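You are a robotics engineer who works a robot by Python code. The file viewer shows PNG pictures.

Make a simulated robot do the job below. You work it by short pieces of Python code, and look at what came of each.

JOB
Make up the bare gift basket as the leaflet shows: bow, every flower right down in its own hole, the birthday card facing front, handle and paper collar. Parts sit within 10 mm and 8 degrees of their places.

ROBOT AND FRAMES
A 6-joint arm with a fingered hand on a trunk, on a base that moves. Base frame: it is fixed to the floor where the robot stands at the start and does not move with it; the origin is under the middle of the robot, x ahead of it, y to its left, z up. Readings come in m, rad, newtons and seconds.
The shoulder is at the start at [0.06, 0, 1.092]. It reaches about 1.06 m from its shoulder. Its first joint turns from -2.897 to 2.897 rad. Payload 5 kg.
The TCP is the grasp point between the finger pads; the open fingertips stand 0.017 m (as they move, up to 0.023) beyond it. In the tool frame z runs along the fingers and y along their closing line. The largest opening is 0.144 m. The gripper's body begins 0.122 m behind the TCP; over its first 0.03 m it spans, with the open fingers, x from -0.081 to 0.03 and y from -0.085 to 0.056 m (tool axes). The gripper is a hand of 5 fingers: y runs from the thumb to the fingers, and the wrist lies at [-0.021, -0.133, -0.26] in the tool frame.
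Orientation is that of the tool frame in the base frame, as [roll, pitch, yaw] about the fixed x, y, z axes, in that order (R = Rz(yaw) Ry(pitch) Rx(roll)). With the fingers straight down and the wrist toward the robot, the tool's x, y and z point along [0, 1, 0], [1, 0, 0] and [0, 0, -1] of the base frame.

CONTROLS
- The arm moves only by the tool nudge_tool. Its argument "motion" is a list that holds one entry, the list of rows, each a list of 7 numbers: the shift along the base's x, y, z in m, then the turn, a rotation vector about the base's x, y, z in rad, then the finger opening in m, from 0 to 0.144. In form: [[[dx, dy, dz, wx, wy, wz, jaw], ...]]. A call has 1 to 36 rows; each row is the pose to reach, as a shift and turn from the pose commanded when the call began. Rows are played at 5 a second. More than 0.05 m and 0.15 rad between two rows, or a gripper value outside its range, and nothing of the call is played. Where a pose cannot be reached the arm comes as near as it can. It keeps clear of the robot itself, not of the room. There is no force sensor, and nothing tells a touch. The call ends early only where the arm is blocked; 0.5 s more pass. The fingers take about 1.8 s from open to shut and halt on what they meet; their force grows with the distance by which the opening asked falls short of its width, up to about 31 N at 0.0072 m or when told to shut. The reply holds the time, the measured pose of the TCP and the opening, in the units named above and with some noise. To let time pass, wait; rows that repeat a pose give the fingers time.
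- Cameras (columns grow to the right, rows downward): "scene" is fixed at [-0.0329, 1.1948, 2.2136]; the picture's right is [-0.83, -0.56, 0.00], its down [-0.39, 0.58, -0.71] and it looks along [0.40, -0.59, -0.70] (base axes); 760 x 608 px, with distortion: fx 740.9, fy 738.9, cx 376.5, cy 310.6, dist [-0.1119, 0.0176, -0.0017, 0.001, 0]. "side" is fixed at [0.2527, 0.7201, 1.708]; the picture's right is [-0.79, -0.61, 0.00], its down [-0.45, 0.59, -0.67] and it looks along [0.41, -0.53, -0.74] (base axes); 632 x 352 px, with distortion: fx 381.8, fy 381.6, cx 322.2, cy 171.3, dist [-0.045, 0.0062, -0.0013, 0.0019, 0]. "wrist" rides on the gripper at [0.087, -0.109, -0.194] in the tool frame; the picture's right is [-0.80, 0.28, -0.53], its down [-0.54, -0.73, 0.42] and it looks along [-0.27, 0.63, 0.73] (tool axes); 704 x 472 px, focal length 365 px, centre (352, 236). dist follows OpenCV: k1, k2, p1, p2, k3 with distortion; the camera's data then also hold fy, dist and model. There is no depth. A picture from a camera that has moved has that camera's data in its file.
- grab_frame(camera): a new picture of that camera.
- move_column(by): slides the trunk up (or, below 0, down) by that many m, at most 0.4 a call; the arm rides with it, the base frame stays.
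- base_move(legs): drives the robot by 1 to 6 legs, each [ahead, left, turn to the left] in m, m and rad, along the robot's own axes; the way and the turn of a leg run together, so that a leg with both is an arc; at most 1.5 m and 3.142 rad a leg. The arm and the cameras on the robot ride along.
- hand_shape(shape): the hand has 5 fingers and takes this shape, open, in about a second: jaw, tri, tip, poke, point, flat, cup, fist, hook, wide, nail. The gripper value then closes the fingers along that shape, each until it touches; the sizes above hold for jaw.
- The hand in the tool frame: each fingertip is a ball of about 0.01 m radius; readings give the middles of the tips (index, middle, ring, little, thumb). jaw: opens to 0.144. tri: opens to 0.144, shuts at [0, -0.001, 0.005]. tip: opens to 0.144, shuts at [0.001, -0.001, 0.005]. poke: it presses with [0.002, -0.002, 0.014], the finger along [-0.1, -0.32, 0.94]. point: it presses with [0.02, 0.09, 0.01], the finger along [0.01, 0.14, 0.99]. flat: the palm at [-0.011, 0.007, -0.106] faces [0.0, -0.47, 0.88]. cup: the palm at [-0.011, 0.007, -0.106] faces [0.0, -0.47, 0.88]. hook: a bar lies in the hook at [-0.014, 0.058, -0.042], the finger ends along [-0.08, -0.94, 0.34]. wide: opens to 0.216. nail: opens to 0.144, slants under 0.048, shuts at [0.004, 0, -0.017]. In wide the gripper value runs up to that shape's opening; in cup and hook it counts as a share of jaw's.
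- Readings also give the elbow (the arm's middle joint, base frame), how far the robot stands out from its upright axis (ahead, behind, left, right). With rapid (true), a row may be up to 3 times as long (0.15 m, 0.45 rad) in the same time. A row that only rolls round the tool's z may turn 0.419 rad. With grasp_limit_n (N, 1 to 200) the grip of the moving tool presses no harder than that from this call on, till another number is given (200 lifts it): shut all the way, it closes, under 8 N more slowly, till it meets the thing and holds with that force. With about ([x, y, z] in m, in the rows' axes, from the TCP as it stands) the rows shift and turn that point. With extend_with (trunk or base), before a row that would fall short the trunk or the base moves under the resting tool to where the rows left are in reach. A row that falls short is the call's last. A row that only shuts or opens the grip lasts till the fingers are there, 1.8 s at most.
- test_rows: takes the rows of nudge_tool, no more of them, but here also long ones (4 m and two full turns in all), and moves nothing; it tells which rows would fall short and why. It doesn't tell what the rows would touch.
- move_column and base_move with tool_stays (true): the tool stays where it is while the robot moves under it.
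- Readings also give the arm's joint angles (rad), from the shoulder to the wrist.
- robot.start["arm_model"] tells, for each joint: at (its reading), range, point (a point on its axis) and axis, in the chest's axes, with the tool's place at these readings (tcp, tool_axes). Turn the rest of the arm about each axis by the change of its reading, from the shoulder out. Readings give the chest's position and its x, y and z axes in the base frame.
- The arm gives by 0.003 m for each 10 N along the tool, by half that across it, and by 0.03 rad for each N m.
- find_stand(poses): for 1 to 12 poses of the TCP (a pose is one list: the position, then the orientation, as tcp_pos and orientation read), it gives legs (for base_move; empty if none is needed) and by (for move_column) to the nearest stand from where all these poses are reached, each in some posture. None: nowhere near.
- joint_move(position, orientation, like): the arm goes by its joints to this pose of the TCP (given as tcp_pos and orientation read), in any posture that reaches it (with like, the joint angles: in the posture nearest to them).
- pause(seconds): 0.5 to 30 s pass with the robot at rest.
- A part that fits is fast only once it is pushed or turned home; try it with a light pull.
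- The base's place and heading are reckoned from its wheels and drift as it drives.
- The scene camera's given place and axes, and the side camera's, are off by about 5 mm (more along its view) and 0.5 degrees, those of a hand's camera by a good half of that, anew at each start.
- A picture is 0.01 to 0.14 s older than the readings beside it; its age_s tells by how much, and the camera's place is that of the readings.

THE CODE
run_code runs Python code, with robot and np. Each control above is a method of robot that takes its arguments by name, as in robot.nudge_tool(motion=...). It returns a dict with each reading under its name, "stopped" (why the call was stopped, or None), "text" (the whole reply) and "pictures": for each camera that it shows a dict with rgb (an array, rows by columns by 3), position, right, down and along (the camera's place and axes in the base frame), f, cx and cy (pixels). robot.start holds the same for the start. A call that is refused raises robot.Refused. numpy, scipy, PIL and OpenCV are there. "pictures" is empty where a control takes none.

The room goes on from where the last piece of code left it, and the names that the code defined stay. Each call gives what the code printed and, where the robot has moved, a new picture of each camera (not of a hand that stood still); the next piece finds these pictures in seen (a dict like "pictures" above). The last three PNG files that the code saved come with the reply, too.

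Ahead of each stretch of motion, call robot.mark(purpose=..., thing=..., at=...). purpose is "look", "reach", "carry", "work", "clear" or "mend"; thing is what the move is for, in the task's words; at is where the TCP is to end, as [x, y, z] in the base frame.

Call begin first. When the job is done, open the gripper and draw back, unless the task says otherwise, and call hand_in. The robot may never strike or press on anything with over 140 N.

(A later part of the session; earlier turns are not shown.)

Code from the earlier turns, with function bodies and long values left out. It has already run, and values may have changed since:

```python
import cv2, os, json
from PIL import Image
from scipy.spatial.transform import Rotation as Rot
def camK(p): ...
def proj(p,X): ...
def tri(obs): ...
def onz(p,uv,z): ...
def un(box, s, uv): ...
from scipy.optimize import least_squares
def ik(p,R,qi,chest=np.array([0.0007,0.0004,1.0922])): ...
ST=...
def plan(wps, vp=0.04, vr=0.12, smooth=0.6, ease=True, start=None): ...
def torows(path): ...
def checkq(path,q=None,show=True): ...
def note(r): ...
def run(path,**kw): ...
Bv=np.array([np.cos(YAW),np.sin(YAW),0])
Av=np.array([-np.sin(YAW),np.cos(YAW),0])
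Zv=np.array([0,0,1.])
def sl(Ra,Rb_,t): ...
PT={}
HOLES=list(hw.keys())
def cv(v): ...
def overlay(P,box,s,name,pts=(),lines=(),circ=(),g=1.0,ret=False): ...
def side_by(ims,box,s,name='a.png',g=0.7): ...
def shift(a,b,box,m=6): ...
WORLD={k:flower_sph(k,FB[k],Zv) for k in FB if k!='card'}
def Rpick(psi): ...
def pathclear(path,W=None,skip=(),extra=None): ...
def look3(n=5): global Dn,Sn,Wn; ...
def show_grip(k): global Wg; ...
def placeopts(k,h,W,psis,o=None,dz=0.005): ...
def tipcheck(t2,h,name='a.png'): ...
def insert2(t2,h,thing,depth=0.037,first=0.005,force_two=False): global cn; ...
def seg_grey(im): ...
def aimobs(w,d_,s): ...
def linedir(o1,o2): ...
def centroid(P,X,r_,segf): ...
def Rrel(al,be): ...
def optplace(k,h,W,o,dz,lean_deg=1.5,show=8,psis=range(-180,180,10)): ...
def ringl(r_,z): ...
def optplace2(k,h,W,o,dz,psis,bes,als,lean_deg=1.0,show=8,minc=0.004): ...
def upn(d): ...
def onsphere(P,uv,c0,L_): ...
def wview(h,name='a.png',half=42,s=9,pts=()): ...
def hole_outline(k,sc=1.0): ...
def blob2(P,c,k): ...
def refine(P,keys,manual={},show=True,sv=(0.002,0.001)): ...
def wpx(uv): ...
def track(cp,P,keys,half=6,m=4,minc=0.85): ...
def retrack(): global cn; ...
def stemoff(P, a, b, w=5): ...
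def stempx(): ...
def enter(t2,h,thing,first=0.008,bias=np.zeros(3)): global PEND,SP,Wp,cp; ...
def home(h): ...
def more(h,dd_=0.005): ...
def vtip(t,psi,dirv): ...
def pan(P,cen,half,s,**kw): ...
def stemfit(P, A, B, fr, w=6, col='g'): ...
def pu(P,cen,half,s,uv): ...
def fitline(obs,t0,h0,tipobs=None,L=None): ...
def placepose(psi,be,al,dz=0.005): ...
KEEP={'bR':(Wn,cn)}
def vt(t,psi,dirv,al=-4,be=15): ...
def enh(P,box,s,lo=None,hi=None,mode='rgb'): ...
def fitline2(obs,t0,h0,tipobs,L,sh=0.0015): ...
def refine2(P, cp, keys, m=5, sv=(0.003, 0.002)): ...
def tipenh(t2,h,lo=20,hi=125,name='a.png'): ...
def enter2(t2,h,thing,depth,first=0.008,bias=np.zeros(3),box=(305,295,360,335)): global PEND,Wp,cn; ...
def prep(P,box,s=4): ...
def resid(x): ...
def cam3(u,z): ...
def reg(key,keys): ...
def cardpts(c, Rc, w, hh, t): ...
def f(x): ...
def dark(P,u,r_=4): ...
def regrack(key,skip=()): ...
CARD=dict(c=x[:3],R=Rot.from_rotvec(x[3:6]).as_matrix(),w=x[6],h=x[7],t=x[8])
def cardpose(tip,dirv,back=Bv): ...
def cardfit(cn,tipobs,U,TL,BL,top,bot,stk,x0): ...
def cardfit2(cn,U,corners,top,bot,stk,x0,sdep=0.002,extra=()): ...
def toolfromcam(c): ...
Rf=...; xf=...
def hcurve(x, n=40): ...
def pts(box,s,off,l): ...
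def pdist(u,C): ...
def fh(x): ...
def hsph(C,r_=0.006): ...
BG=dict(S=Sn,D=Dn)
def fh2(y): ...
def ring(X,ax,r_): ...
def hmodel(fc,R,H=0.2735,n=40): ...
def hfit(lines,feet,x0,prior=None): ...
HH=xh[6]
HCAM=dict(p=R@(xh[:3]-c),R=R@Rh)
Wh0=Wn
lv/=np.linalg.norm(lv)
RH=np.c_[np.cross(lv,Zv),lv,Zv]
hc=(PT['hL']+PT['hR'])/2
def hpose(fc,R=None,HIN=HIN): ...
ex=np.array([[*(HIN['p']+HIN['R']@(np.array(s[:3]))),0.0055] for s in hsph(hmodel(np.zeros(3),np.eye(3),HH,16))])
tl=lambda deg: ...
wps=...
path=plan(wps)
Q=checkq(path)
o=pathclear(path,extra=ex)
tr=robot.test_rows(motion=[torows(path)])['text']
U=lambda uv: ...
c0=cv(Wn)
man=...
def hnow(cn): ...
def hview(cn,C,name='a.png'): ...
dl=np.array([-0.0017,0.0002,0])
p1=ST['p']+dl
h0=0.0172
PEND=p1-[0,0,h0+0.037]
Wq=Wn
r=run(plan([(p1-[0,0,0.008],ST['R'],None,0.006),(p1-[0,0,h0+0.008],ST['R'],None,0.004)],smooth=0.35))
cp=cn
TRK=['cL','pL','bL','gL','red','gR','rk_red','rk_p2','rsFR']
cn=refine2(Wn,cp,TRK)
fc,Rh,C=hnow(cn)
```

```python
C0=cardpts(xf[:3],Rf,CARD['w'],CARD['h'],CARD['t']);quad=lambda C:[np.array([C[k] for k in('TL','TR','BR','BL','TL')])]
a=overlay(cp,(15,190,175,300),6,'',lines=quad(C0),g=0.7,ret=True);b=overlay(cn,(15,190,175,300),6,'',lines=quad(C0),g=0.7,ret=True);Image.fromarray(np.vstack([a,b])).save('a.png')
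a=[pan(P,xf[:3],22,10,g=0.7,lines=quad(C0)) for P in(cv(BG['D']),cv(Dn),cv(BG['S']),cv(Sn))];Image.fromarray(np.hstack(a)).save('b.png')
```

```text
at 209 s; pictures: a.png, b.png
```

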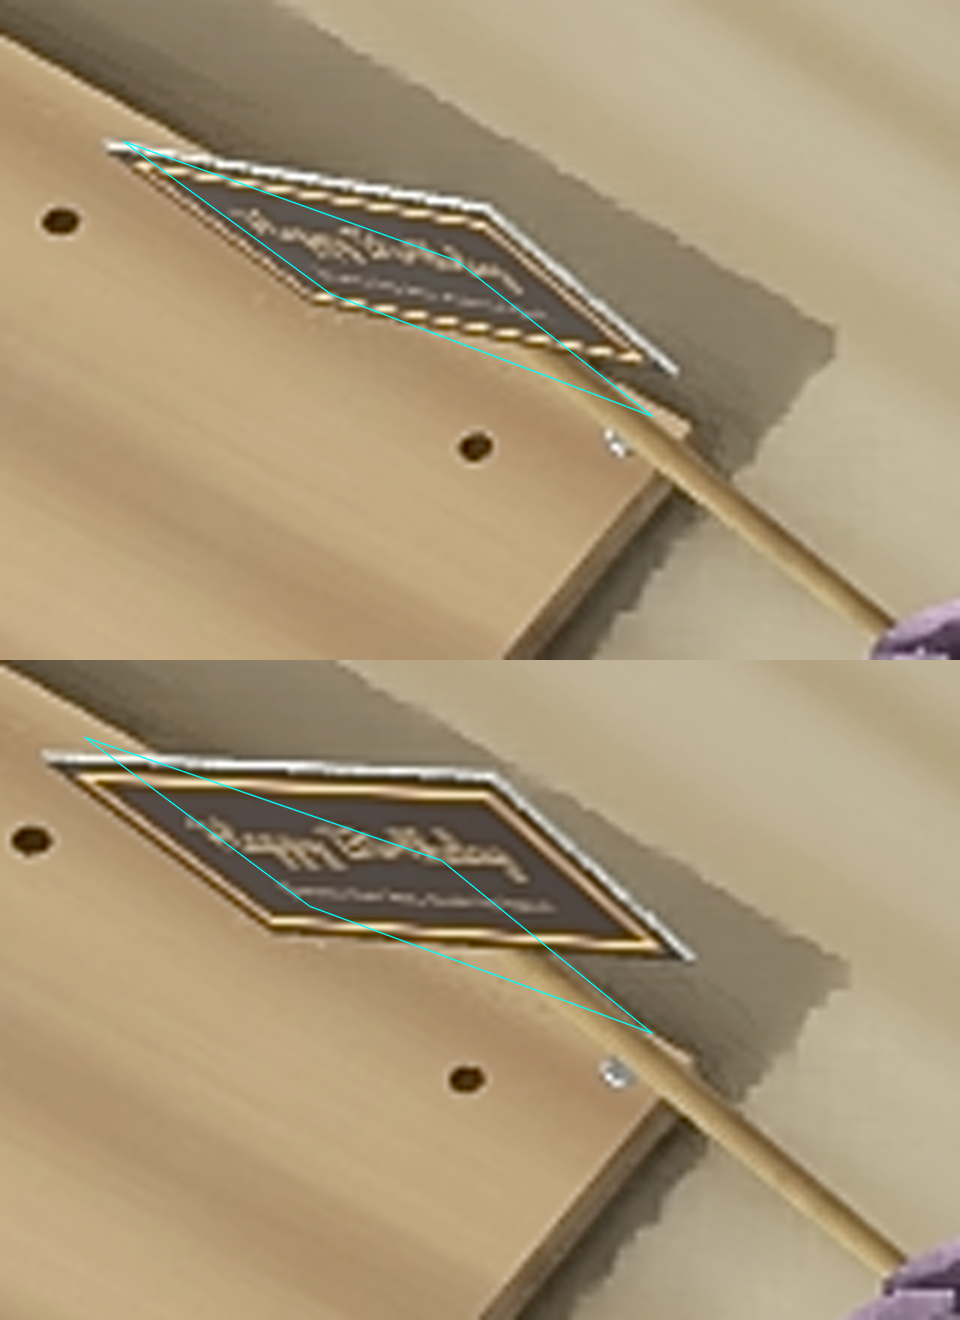

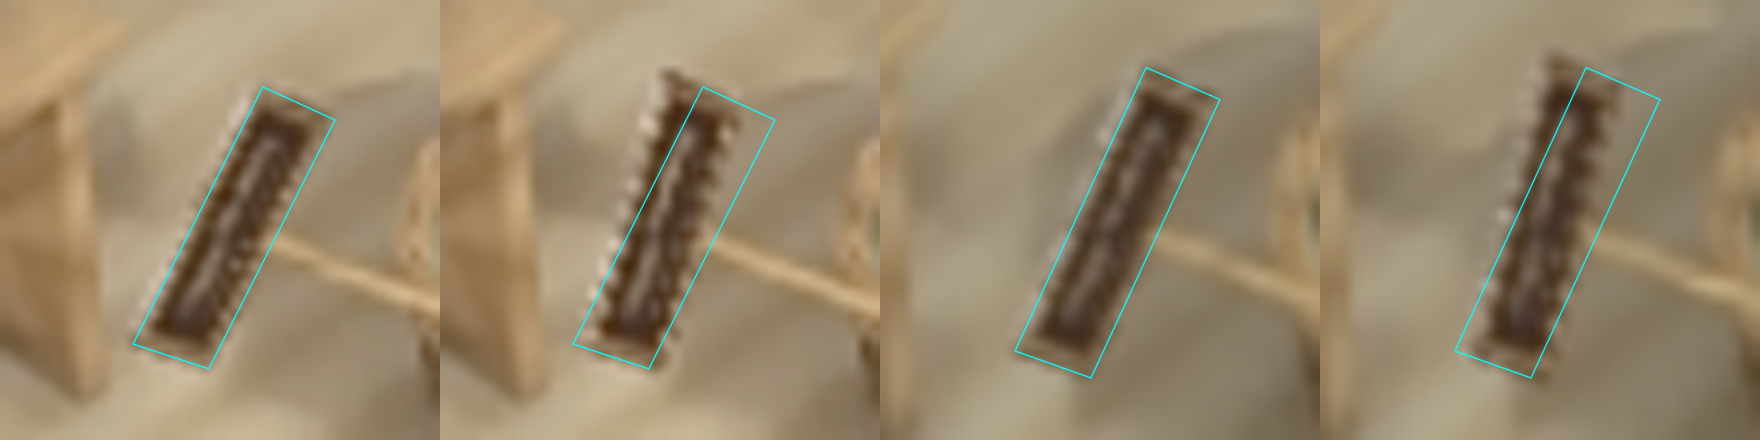

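```python
def cardR(tw,bl,ti):
    a=np.array([np.sin(bl),0,0.]);s=np.sqrt(max(np.sin(ti)**2-np.sin(bl)**2,0));a=np.sin(bl)*Bv+s*Av+np.cos(ti)*Zv
    b=Bv-a*(a@Bv);b/=np.linalg.norm(b);b=Rot.from_rotvec(tw*a).as_matrix()@b;return np.c_[b,np.cross(a,b),a]
def cardfix(pics,x0=(0.1,0.06,0.745),show=None,L=0.1978):
    data=[]
    for P in pics:
        c=cv(P);u=np.round(proj(c,xf[:3])[0]).astype(int);box=(u[0]-22,u[1]-22,u[0]+22,u[1]+22);im=P['rgb'][box[1]:box[3],box[0]:box[2]].astype(float)[...,1]
        bg=cv2.medianBlur(cv2.dilate(im.astype(np.uint8),np.ones((3,3),np.uint8)),21).astype(float);data.append((c,box,im,bg))
    def rend(c,box,x):
        Rc_=cardR(*x[:3]);C=cardpts(PT['card']+L*Rc_[:,2],Rc_,CARD['w']-0.004,CARD['h']-0.004,0.0024);q=(proj(c,np.array([C[k] for k in('TL','TR','BR','BL')]))-box[:2])
        yy,xx=np.mgrid[0:44,0:44];m=np.ones((44,44));sg=np.sign(np.cross(q[1]-q[0],q[2]-q[1]))
        for i in range(4):
            e=q[(i+1)%4]-q[i];e/=np.linalg.norm(e);m*=1/(1+np.exp(-np.clip(sg*(e[0]*(yy-q[i][1])-e[1]*(xx-q[i][0]))/0.45,-30,30)))
        return m
    def f(x):
        return np.concatenate([((bg*x[4]*(1-m)+x[3]*m)-im).ravel()/12 for c,box,im,bg in data for m in[rend(c,box,x)]])
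    best=None
    for tw in(0,0.35,0.8):
        rr=least_squares(f,np.r_[tw,x0[1:],62,0.95],x_scale=[.01,.003,.003,3,.02],loss='soft_l1')
        if best is None or rr.cost<best.cost:best=rr
    x=best.x;print('card twist %.1f back lean %.2f tilt %.2f'%tuple(np.degrees(x[:3])))
    if show:
        Rc_=cardR(*x[:3]);C=cardpts(PT['card']+L*Rc_[:,2],Rc_,CARD['w'],CARD['h'],0.0024);Image.fromarray(np.hstack([pan(cv(P),xf[:3],22,10,g=0.7,lines=quad(C)) for P in pics])).save(show)
    return np.degrees(x[:3])
CL=[(196.3,cardfix([BG['D'],BG['S']],show='a.png')),(208.6,cardfix([Dn,Sn],show='b.png'))]
U=lambda uv:np.array(un((15,190),6,uv))
x_,_=cardfit2(cp,U,dict(TL=(108,152),TR=(485,212),BR=(674,376),BL=(312,305)),[],[],[(660,455),(870,630)],xf)
U=lambda uv:np.array(un((15,190),6,(uv[0],uv[1]-660)))
x_,_=cardfit2(cn,U,dict(TL=(44,762),TR=(492,782),BR=(690,962),BL=(268,932)),[],[],[(660,1085),(880,1268)],xf)
```

```text
card twist 3.7 back lean 3.51 tilt 42.74
card twist 14.7 back lean 4.35 tilt 42.92
[-0.5 -0.6  0.2  0.2 -0.1 -0.3  0.6  0.5 -0.6  0.7  0.8 -0.2  0.1  0.2  0.5] [0.0006 0.0004 0.0015 0.0051 0.0073 0.0067 0.0007]
centre [0.7248 0.1843 1.0194] t 0.0025337580676870787 axis [0.1177 0.676  0.7274] tilt 43.3 back lean 4.6 twist 9.2 depth 0.04710429055096854
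[-0.6 -0.3 -0.2 -0.2  0.2  0.2  0.9  0.4  0.   0.2  0.8 -0.6  0.4 -0.3 -0.2] [0.0006 0.0005 0.0015 0.0051 0.0065 0.0062 0.0006]
centre [0.7245 0.1847 1.0202] t 0.001775309684342633 axis [0.1155 0.6727 0.7309] tilt 43.0 back lean 4.5 twist 14.8 depth 0.046220414207032795
at 209 s; pictures: a.png, b.png
```

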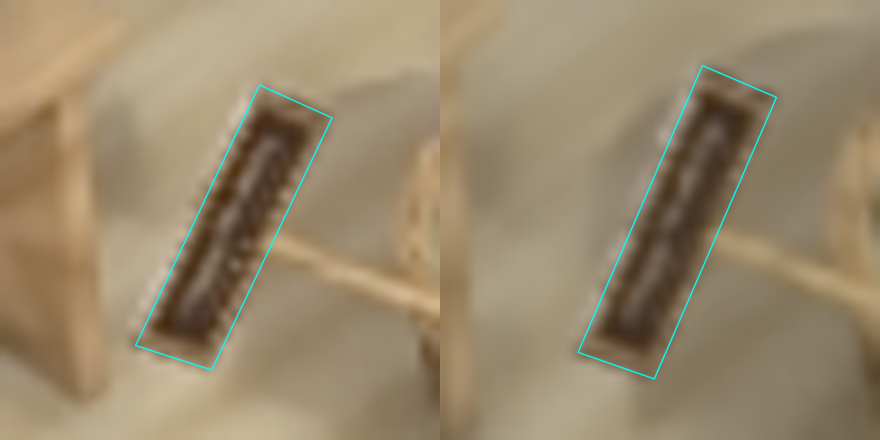

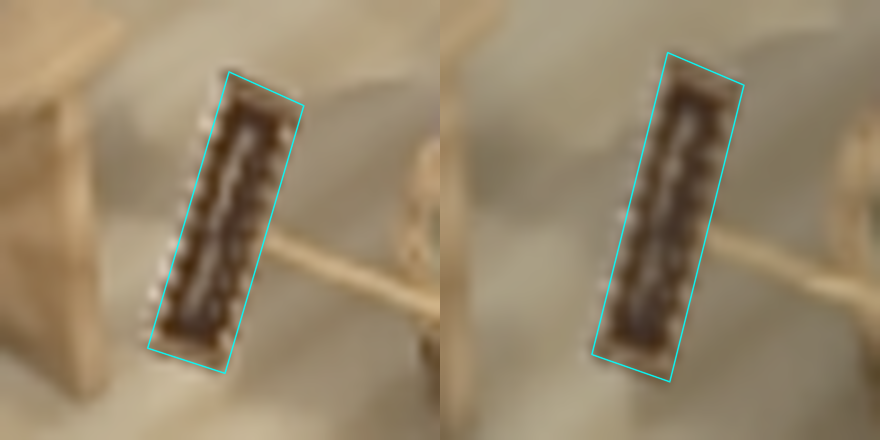

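```python
robot.mark(purpose='work',thing='handle',at=list(map(float,PEND)))
Wq=Wn;r=run(plan([(PEND,ST['R'],None,0.007)],smooth=0.4));cp=cn;look3(8)
cn=refine2(Wn,cp,TRK);fc,Rh,C=hnow(cn);print(shift(Wq,Wn,(262,282,300,298)),r['fingertips'],r['clock'])
CL.append((r['clock'],cardfix([Dn,Sn])));side_by([Wq,Wn],(195,255,385,385),4)
```

```text
t 210.1 stop None tcp [ 0.7331 -0.0002  1.1215] err mm [ 2.  -0.2  4. ] rot deg [-0.1  -0.1  -0.06] open 0.0049 q [ 0.03  0.48  0.    1.3  -0.31  1.13 -0.3 ]
refine [-0.3 -0.8  1.2 -0.9 -0.6  0.8] {'cL': 0.4, 'pL': 0.2, 'bL': 0.3, 'gL': 0.3, 'red': 0.1, 'rk_red': 0.1, 'rk_p2': 0.1}
L off [  0.9  -0.1 -34.1] R off [  1.    0.1 -33.9] rot [-0.1  -0.24  0.08]
(array([0.   , 0.875]), 0.95) [[0.0118, 0.012, 0.0058], [-0.0114, 0.0108, 0.0051], [-0.0359, -0.0068, -0.0929], [-0.0521, -0.008, -0.1001], [-0.0008, -0.0138, 0.0033]] 210.1
card twist 17.2 back lean 4.12 tilt 42.99
at 210 s; pictures: scene, wrist, side, a.png
```

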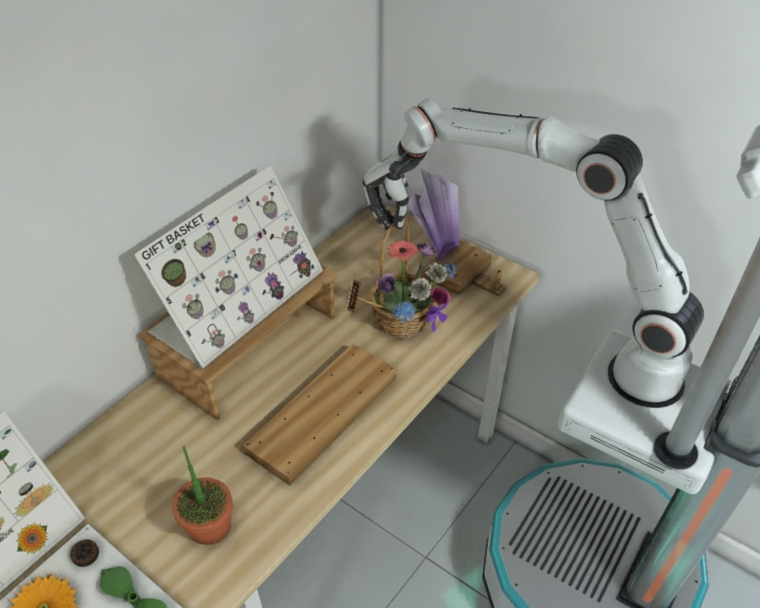

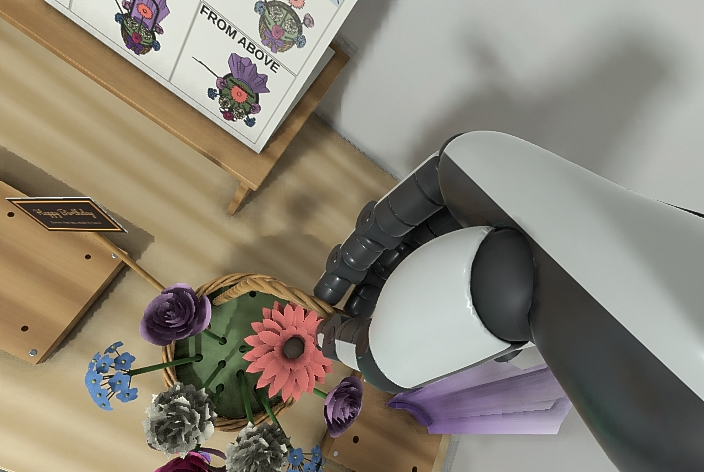

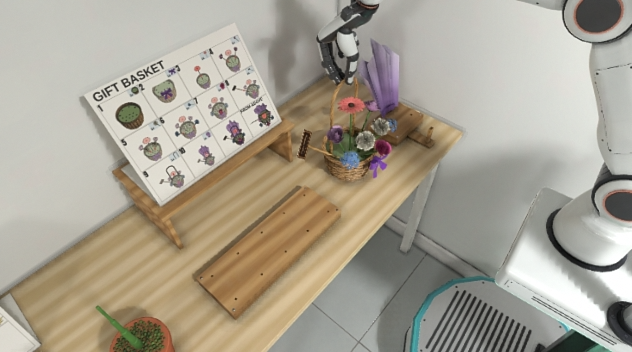

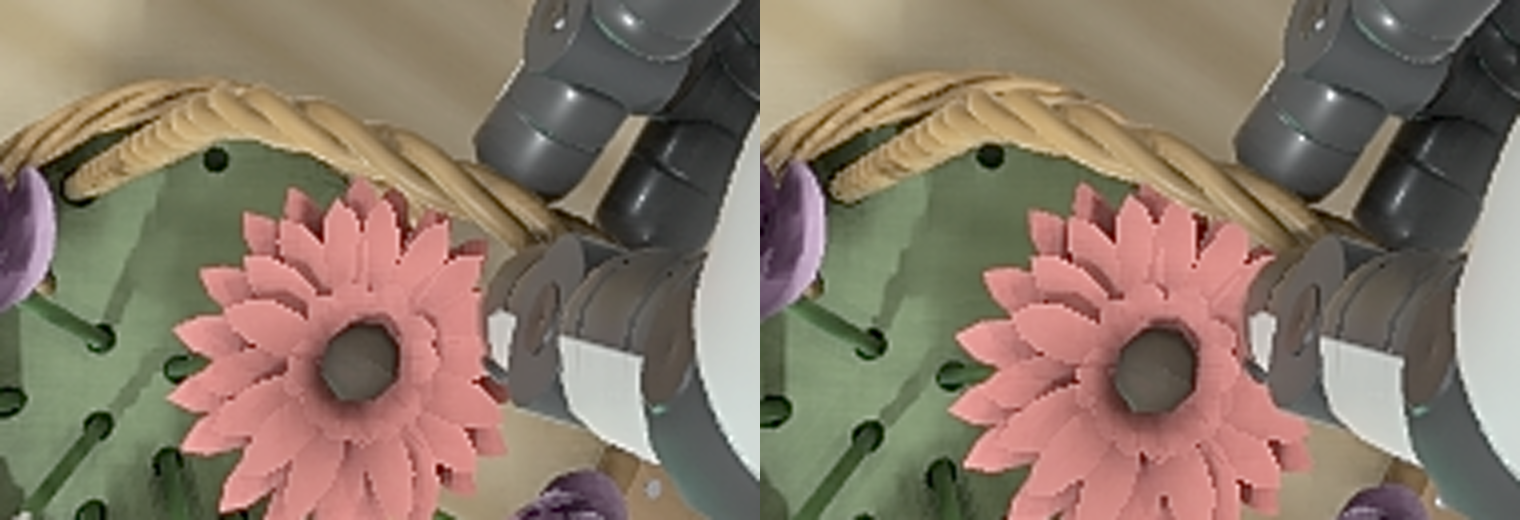

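```python
robot.mark(purpose='clear',thing='handle',at=list(map(float,ST['p']+[0,0,0.05])))
Wq=Wn;r=run([(ST['p'].copy(),ST['R'],0.045)]);cp=cn;look3(8);cn=refine2(Wn,cp,TRK);KEEP['handledone']=(Wn,cn)
CL.append((r['clock'],cardfix([Dn,Sn])))
L=[hmodel(hc-[0,0,0.034],RH,HH)]
a=overlay(cn,(190,240,400,400),4,'',lines=L,g=0.7,ret=True);b=pan(cv(Dn),hc+[0,0,0.14],45,7,g=0.7,lines=L);Image.fromarray(np.hstack([a[:630],b])).save('a.png')
ims=[overlay(KEEP['overhandle'][1],(225,110,425,310),4,'',g=0.8,ret=True),overlay(KEEP['bR'][1],(370,0,600,200),4,'',g=0.8,ret=True)]
ims2=[overlay(cv('S'),(400,160,470,270),7,'',g=0.8,ret=True),overlay(cv('D'),(345,25,415,135),7,'',g=0.8,ret=True),overlay(cn,(375,340,585,450),3,'',g=0.8,ret=True)]
top_=np.hstack(ims);bot=np.zeros((770,top_.shape[1],3),np.uint8);x=0
for im in ims2:bot[:im.shape[0],x:x+im.shape[1]]=im;x+=im.shape[1]
Image.fromarray(np.vstack([top_,bot])).save('b.png')
```

```text
t 211.9 stop None tcp [ 0.7329 -0.0006  1.1186] err mm [ 1.8 -0.6  1.1] rot deg [ 0.01 -0.1  -0.06] open 0.0443 q [ 0.03  0.48  0.    1.31 -0.31  1.13 -0.3 ]
refine [-1.4 -0.2 -0.2 -0.2 -1.   0.2] {'pL': 0.0, 'bL': 0.1, 'gL': 0.2, 'red': 0.1, 'gR': 0.0, 'rk_red': 0.1, 'rk_p2': 0.1, 'rsFR': 0.2}
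card twist 17.4 back lean 4.04 tilt 43.16
at 212 s; pictures: scene, wrist, side, a.png, b.png
```

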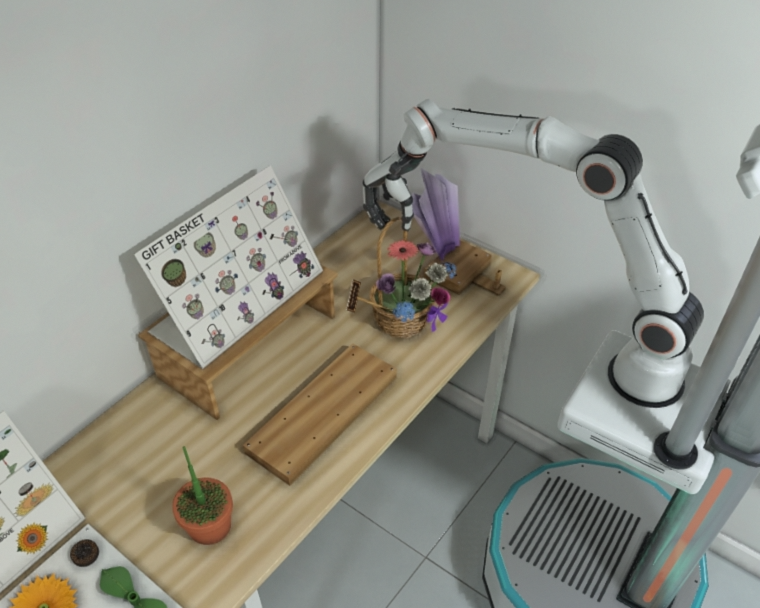

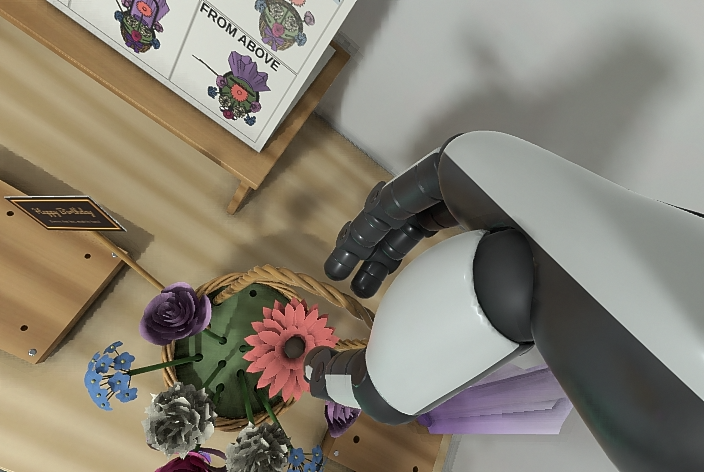

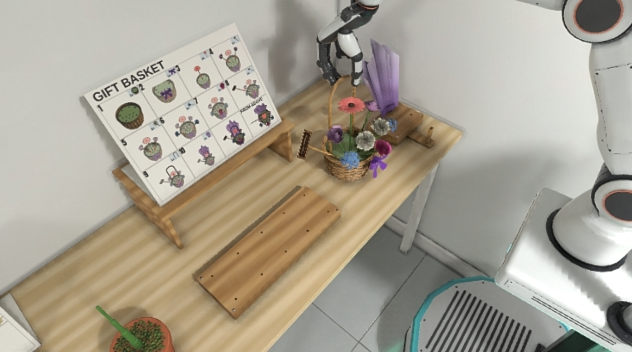

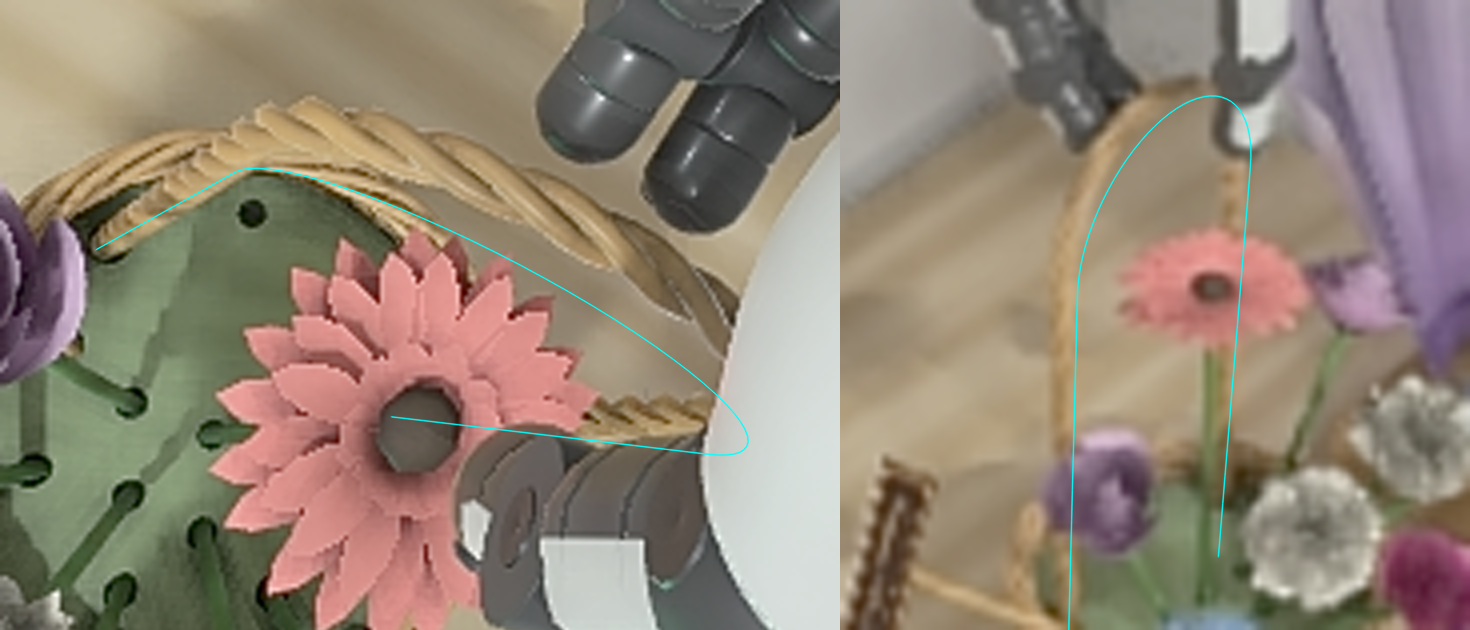

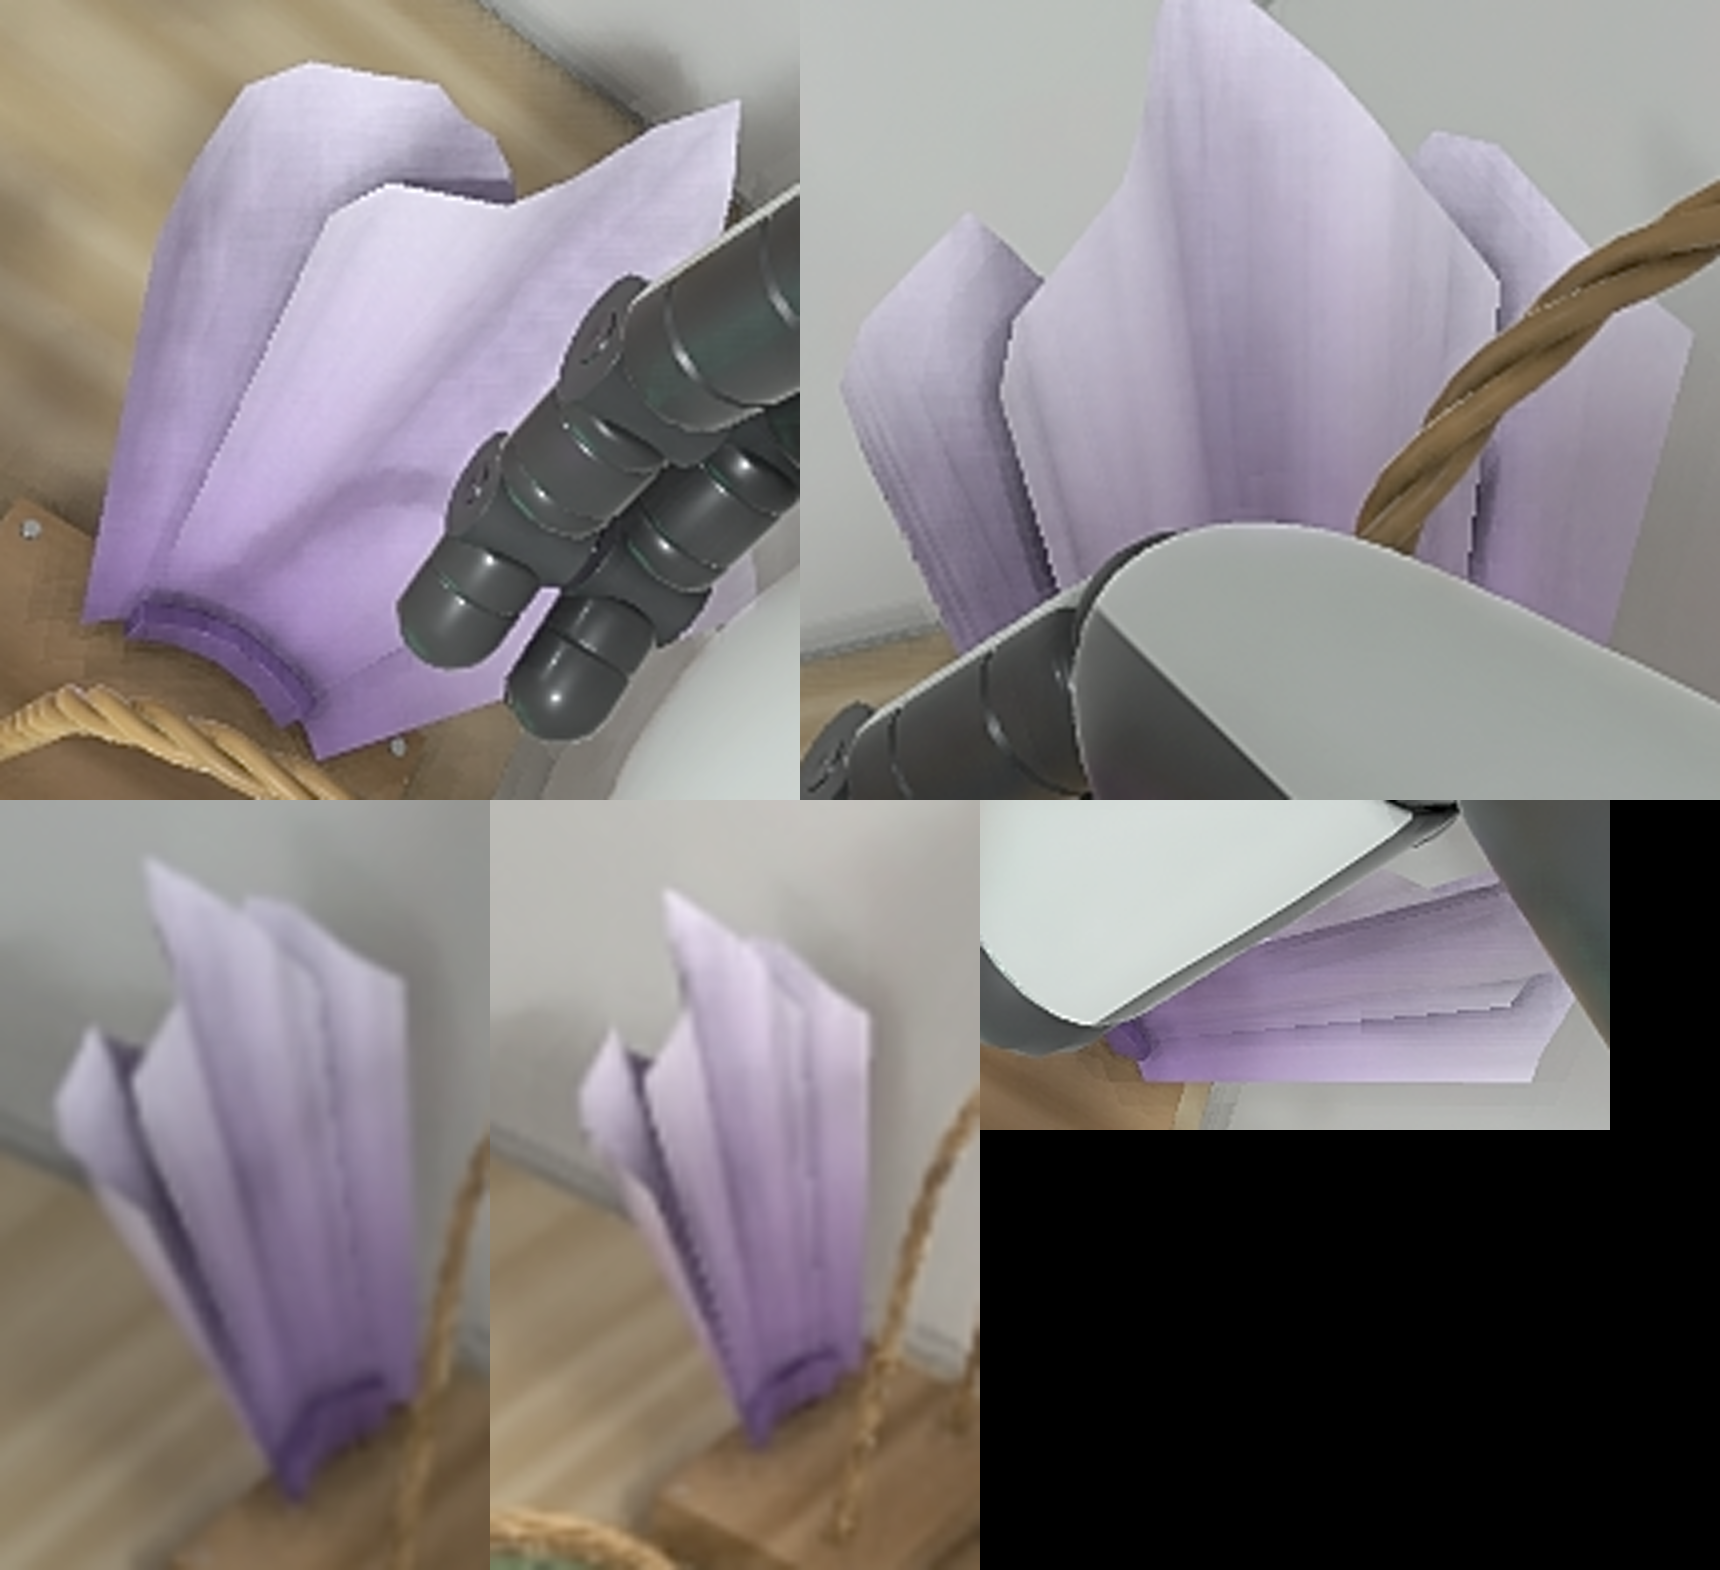

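```python
Voh,VbR,VS,VD=KEEP['overhandle'][1],KEEP['bR'][1],cv('S'),cv('D');Vg=KEEP['griphandle'][1]
oh=lambda x,y:(Voh,un((225,110),4,(x,y)));br=lambda x,y:(VbR,un((370,0),4,(x-800,y)));ss=lambda x,y:(VS,un((400,160),7,(x,y-800)));ds=lambda x,y:(VD,un((345,25),7,(x-490,y-800)))
cor={'CL1':[oh(330,215),br(1002,400)],'CL2':[oh(390,185),br(1013,320),ss(133,1080),ds(645,1075)],'Cn':[oh(515,207),br(1125,182),ss(180,995),ds(690,1005)],'Cp':[oh(740,100),ss(148,858),ds(667,888)],
 'Lp':[oh(438,85),br(968,212),ss(93,1022),ds(613,1025)],'L1':[oh(312,63),br(862,328)],'L0':[oh(247,86),br(840,385)],'Rc':[br(1690,332),ss(403,980),ds(868,1015)],'CR2':[br(1498,280),ss(322,985),ds(803,1012)]}
COL={}
for k,o in cor.items():X,e=tri(o);COL[k]=X;print(k,X,np.round(np.abs(e).max(),1))
print(PT['ctip'],PT['colL'],PT['colR'])
Vs2=[Voh,Vg,VbR,cv('W3'),cv('W4'),cv('W6'),KEEP['carddone'][1]]
Wl=cv(Wh0)
ims=[overlay(Vg,(235,95,445,305),4,'',pts=list(COL.values()),g=0.8,ret=True),overlay(Wl,(215,180,355,320),6,'',pts=list(COL.values()),g=0.8,ret=True)]
Image.fromarray(np.hstack(ims)).save('a.png')
ims=[overlay(cv('W3'),(0,150,150,300),5,'',g=0.55,ret=True),overlay(cv('W4'),(0,140,150,290),5,'',g=0.55,ret=True),overlay(cv('W6'),(250,70,325,145),10,'',g=0.55,ret=True)]
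Image.fromarray(np.hstack(ims)).resize((1800,600)).save('b.png')
for al in(0,8,14,21):
  for p in([0.81,-0.265,1.07],[0.81,-0.265,1.16],[0.87,-0.1,1.18],[0.848,0,1.16],[0.848,0,1.11]):
    q,e=ik(np.array(p),Rpick(-3)@Rrel(al,0),[0,0.5,0,1.0,-0.3,1.2,-0.3],ST['chest']);print(al,p,'%.3f'%e,np.round(q[[1,3,5]],2),end=' | ')
  print()
```

```text
CL1 [ 0.7843 -0.2079  1.0163] 0.1
CL2 [ 0.7915 -0.2151  1.0313] 1.0
Cn [ 0.7872 -0.2403  1.057 ] 2.2
Cp [ 0.8219 -0.2703  1.0916] 0.8
Lp [ 0.8089 -0.212   1.0522] 1.6
L1 [ 0.8101 -0.1846  1.0308] 0.5
L0 [ 0.7988 -0.1744  1.0231] 0.2
Rc [ 0.7563 -0.3659  1.0046] 0.8
CR2 [ 0.7699 -0.3226  1.0218] 0.4
[ 0.8205 -0.2701  1.0912] [ 0.7064 -0.2175  0.8499] [ 0.7021 -0.311   0.8475]
0 [0.81, -0.265, 1.07] 0.000 [0.74 1.08 0.86] | 0 [0.81, -0.265, 1.16] 0.000 [0.72 0.9  1.09] | 0 [0.87, -0.1, 1.18] 0.000 [0.77 0.76 1.13] | 0 [0.848, 0, 1.16] 0.000 [0.63 1.04 0.96] | 0 [0.848, 0, 1.11] 0.000 [0.64 1.15 0.82] | 
8 [0.81, -0.265, 1.07] 0.000 [0.88 0.81 1.15] | 8 [0.81, -0.265, 1.16] 0.000 [0.95 0.47 1.48] | 8 [0.87, -0.1, 1.18] 0.008 [1.07 0.21 1.6 ] | 8 [0.848, 0, 1.16] 0.000 [0.8  0.72 1.31] | 8 [0.848, 0, 1.11] 0.000 [0.78 0.88 1.14] | 
14 [0.81, -0.265, 1.07] 0.000 [1.08 0.44 1.48] | 14 [0.81, -0.265, 1.16] 0.016 [1.09 0.21 1.72] | 14 [0.87, -0.1, 1.18] 0.030 [1.07 0.21 1.67] | 14 [0.848, 0, 1.16] 0.004 [1.08 0.21 1.73] | 14 [0.848, 0, 1.11] 0.000 [0.96 0.56 1.45] | 
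21 [0.81, -0.265, 1.07] 0.020 [1.2  0.21 1.7 ] | 21 [0.81, -0.265, 1.16] 0.040 [1.09 0.21 1.79] | 21 [0.87, -0.1, 1.18] 0.055 [1.08 0.21 1.75] | 21 [0.848, 0, 1.16] 0.029 [1.09 0.21 1.82] | 21 [0.848, 0, 1.11] 0.017 [1.15 0.21 1.77] |
at 212 s; pictures: a.png, b.png
```

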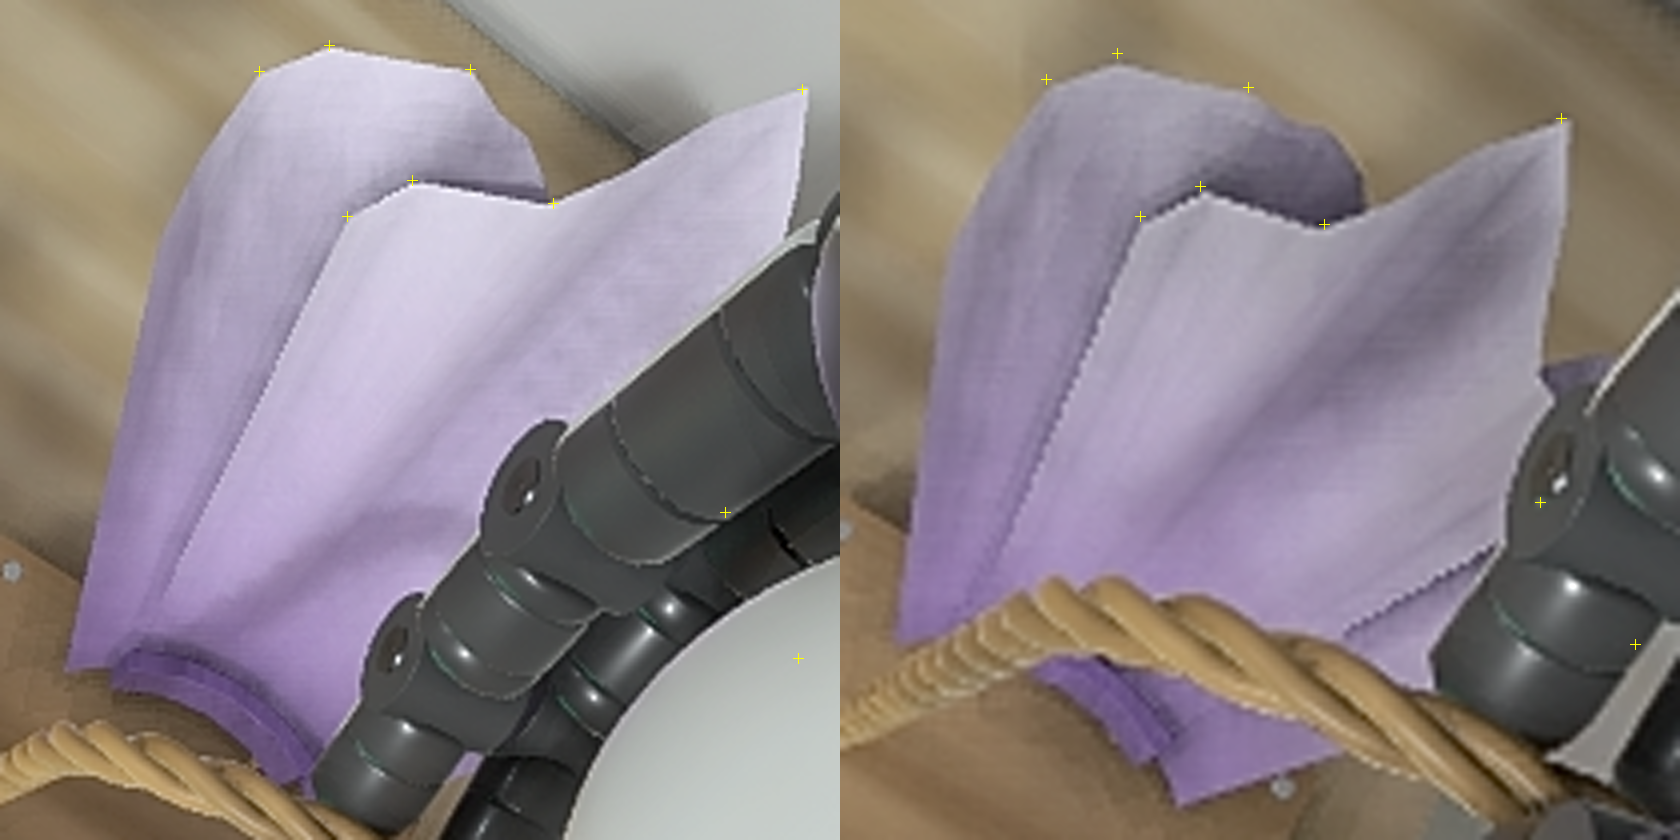

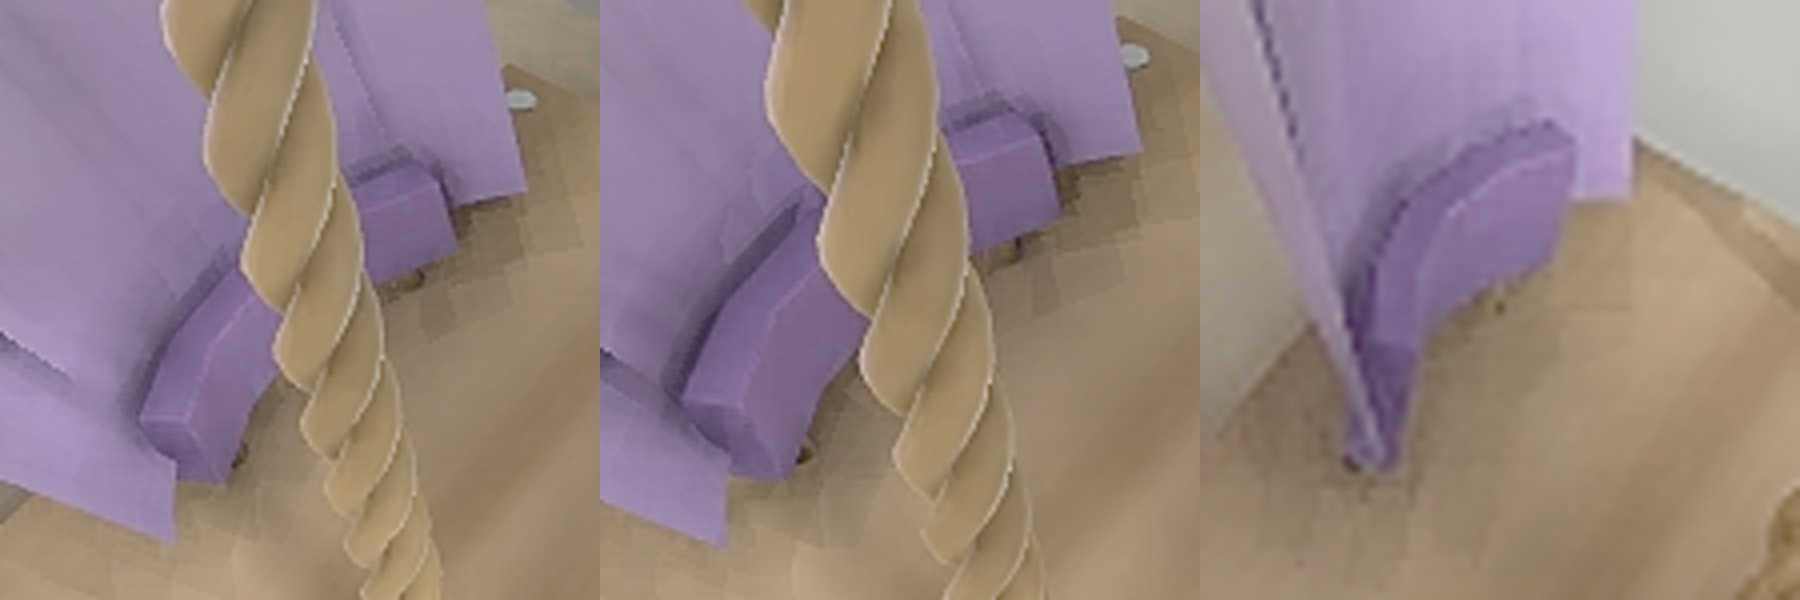

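```python
Rg=Rpick(-3.2)@Rrel(19,0)
for dx in(0.06,0.09,0.12,0.15):
  for p in([0.83,-0.27,1.135],[0.80,-0.268,1.045],[0.80,-0.268,1.16],[0.86,-0.1,1.17],[0.85,0,1.15],[0.835,-0.006,1.085]):
    q,e=ik(np.array(p),Rg,[0,0.5,0,1.0,-0.3,1.2,-0.3],ST['chest']+[dx,0,0]);print('%.3f'%e,np.round(q[[1,3,5]],2),end=' | ')
  print(dx)
print(PT['tabc'],PT['shelf'],PT['lfBR'],np.round(np.array(WORLD['leaf'])[[0,-1]],3),len(WORLD['leaf']),ST['last']['stands out'],ST['last']['robot x, y, heading'])
# table front edge and legs from the scene picture
Ps=cv(Sn)
for uv in[(538,277),(255,590),(400,430)]:print(onz(Ps,uv,PT['tabc'][2]))
print(onz(Ps,(485,440),0))
# handle lean
U=lambda uv:np.array(un((190,240),4,uv))
xh2=hfit([(cn,[U(u) for u in[(130,215),(280,125),(400,150),(520,200),(620,258),(700,315),(650,420)]],1.0)],[],np.r_[hc-[0,0,0.034],Rot.from_matrix(RH).as_rotvec(),HH],prior=np.array([0.001,0.001,0.001,0.005,0.1,0.01]));print(xh2,np.degrees(xh2[3:6]))
WORLD['in_handle']=hsph(hmodel(xh2[:3],Rot.from_rotvec(xh2[3:6]).as_matrix(),HH,16))
```

```text
0.003 [1.11 0.21 1.84] | 0.000 [0.83 0.92 1.29] | 0.000 [0.87 0.57 1.68] | 0.000 [0.99 0.33 1.82] | 0.000 [0.79 0.74 1.54] | 0.000 [0.71 1.03 1.28] | 0.06
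0.000 [0.85 0.68 1.58] | 0.000 [0.73 1.1  1.21] | 0.000 [0.71 0.84 1.55] | 0.000 [0.75 0.75 1.58] | 0.000 [0.65 0.97 1.43] | 0.000 [0.6  1.2  1.21] | 0.09
0.000 [0.71 0.91 1.47] | 0.000 [0.63 1.25 1.14] | 0.000 [0.6  1.02 1.46] | 0.000 [0.62 0.97 1.47] | 0.000 [0.54 1.15 1.35] | 0.000 [0.51 1.34 1.14] | 0.12
0.000 [0.6  1.08 1.39] | 0.000 [0.55 1.38 1.09] | 0.000 [0.5  1.17 1.4 ] | 0.000 [0.51 1.14 1.4 ] | 0.000 [0.44 1.29 1.3 ] | 0.000 [0.42 1.47 1.09] | 0.15
[ 0.4709 -0.3848  0.7955] [0.8483 0.0843 0.956 ] [0.8829 0.1001 0.9599] [[1.057 0.515 1.234 0.012]
 [0.875 0.55  0.95  0.01 ]] 399 [0.827, 0.319, 0.319, 0.319] [0.0036, 0.0019, 0.003]
[ 0.4706 -0.371   0.7955]
[0.5276 0.8067 0.7955]
[0.5052 0.3071 0.7955]
[ 0.5254 -0.3263  0.    ]
[-1.2 -0.1  0.  -0.2  0.2 -0.  -0.4  0.1  0.1  0.7  0.  -0.2  0.3 -0.6] [0.001  0.001  0.001  0.0045 0.0045 0.0082 0.0015]
[ 0.7297  0.0001  0.842  -0.0011  0.0327 -0.0574  0.2739] [-0.0634  1.8759 -3.2867]
at 212 s; pictures: none, as the robot has not moved
```

```python
tipc=np.array([0.7985,-0.2685,1.04]);pg=tipc-0.005*Rg[:,2];pre=pg-0.11*Rg[:,2];print(pg,pre)
p0=ST['p'].copy();R0=ST['R']
wps=[(p0+[0.002,0,0.02],R0,0.047,0.012),(p0+[0.002,0,0.05],R0,0.05,0.025),(np.array([0.735,-0.1,1.175]),sl(R0,Rg,0.5),0.052),(pre-[0.1,0,0],Rg,0.054)]
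path=plan(wps);Q=checkq(path);o=pathclear(path);print([(a_[0],a_[2]) for a_ in o])
tr=robot.test_rows(motion=[torows(path)])['text'];print(tr[:100])
assert tr.startswith('every') and min(a_[0] for a_ in o)>0.004
robot.mark(purpose='reach',thing='paper collar',at=list(map(float,pg)))
r=run(path);look3(6);KEEP['precollar']=(Wn,refine(Wn,['sFL','sFR','cL','cR'],{}));CL.append((r['clock'],cardfix([Dn,Sn])));pm0=ST['pm'].copy();Rm0=ST['Rm'].copy()
r=robot.base_move(legs=[[0.1,0,0]]);note(r);print(r['text'])
look3(8);CL.append((r['clock'],cardfix([Dn,Sn])))
overlay(cv(Wn),(0,100,460,472),3,'a.png',pts=list(COL.values())+[PT[k] for k in('sFL','sFR','sBR','cL','cR')],g=0.75)
```

```text
[ 0.8001 -0.2686  1.0447] [ 0.8359 -0.2706  1.1487]
n 12 maxerr 0.0000 maxstep 0.10 min|q5| 1.13 end [ 0.43  0.84  0.    0.66 -0.37  1.62 -0.87]
min clearance (0.007, 'index', 'in_handle') row 0 of 12
[(0.007, 'in_handle'), (0.008, 'in_handle'), (0.015, 'in_handle'), (0.028, 'in_handle'), (0.037, 'in_handle'), (0.054, 'in_handle'), (0.057, 'collar'), (0.043, 'collar'), (0.039, 'collar'), (0.041, 'collar'), (0.047, 'collar'), (0.045, 'collar')]
every row is in reach
fingertips at the last pose, as now bent (base frame): [[0.766, -0.26, 1.133],
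t 215.4 stop None tcp [ 0.7378 -0.2716  1.1491] err mm [ 1.9 -1.   0.4] rot deg [-0.06 -0.11 -0.11] open 0.0523 q [ 0.43  0.84  0.    0.64 -0.37  1.62 -0.86]
refine [-4.  -0.   1.1 -0.1 -0.4  0.5] {'sFL': 0.5, 'sFR': 0.3, 'cL': 2.1, 'cR': 0.5}
card twist 17.4 back lean 4.05 tilt 43.14
clock: 217.1
tcp_pos: [0.8375, -0.2708, 1.1484]
orientation: [-2.812, 0.001, 1.513]
opening: 0.0523
shape: tri
fingertips: [[0.0115, 0.0362, 0.007], [-0.0115, 0.037, 0.0061], [-0.0342, -0.0104, -0.0791], [-0.0524, -0.0121, -0.0877], [-0.0002, -0.0368, 0.0044]]
joint angles: [0.431, 0.845, 0.0, 0.642, -0.368, 1.623, -0.864]
elbow: [0.4223, -0.1222, 1.3643]
trunk travel left (down, up): [-0.57, 0.02]
robot x, y, heading: [0.1003, 0.0032, -0.002]
stands out: [0.837, 0.319, 0.319, 0.365]
chest position: [0.1005, -0.0001, 1.1607]
chest axes: [[1.0, 0.0, -0.0016], [0.0, 1.0, 0.0005], [0.0016, -0.0005, 1.0]]
card twist 17.3 back lean 4.04 tilt 43.17
at 217 s; pictures: scene, wrist, side, a.png
```

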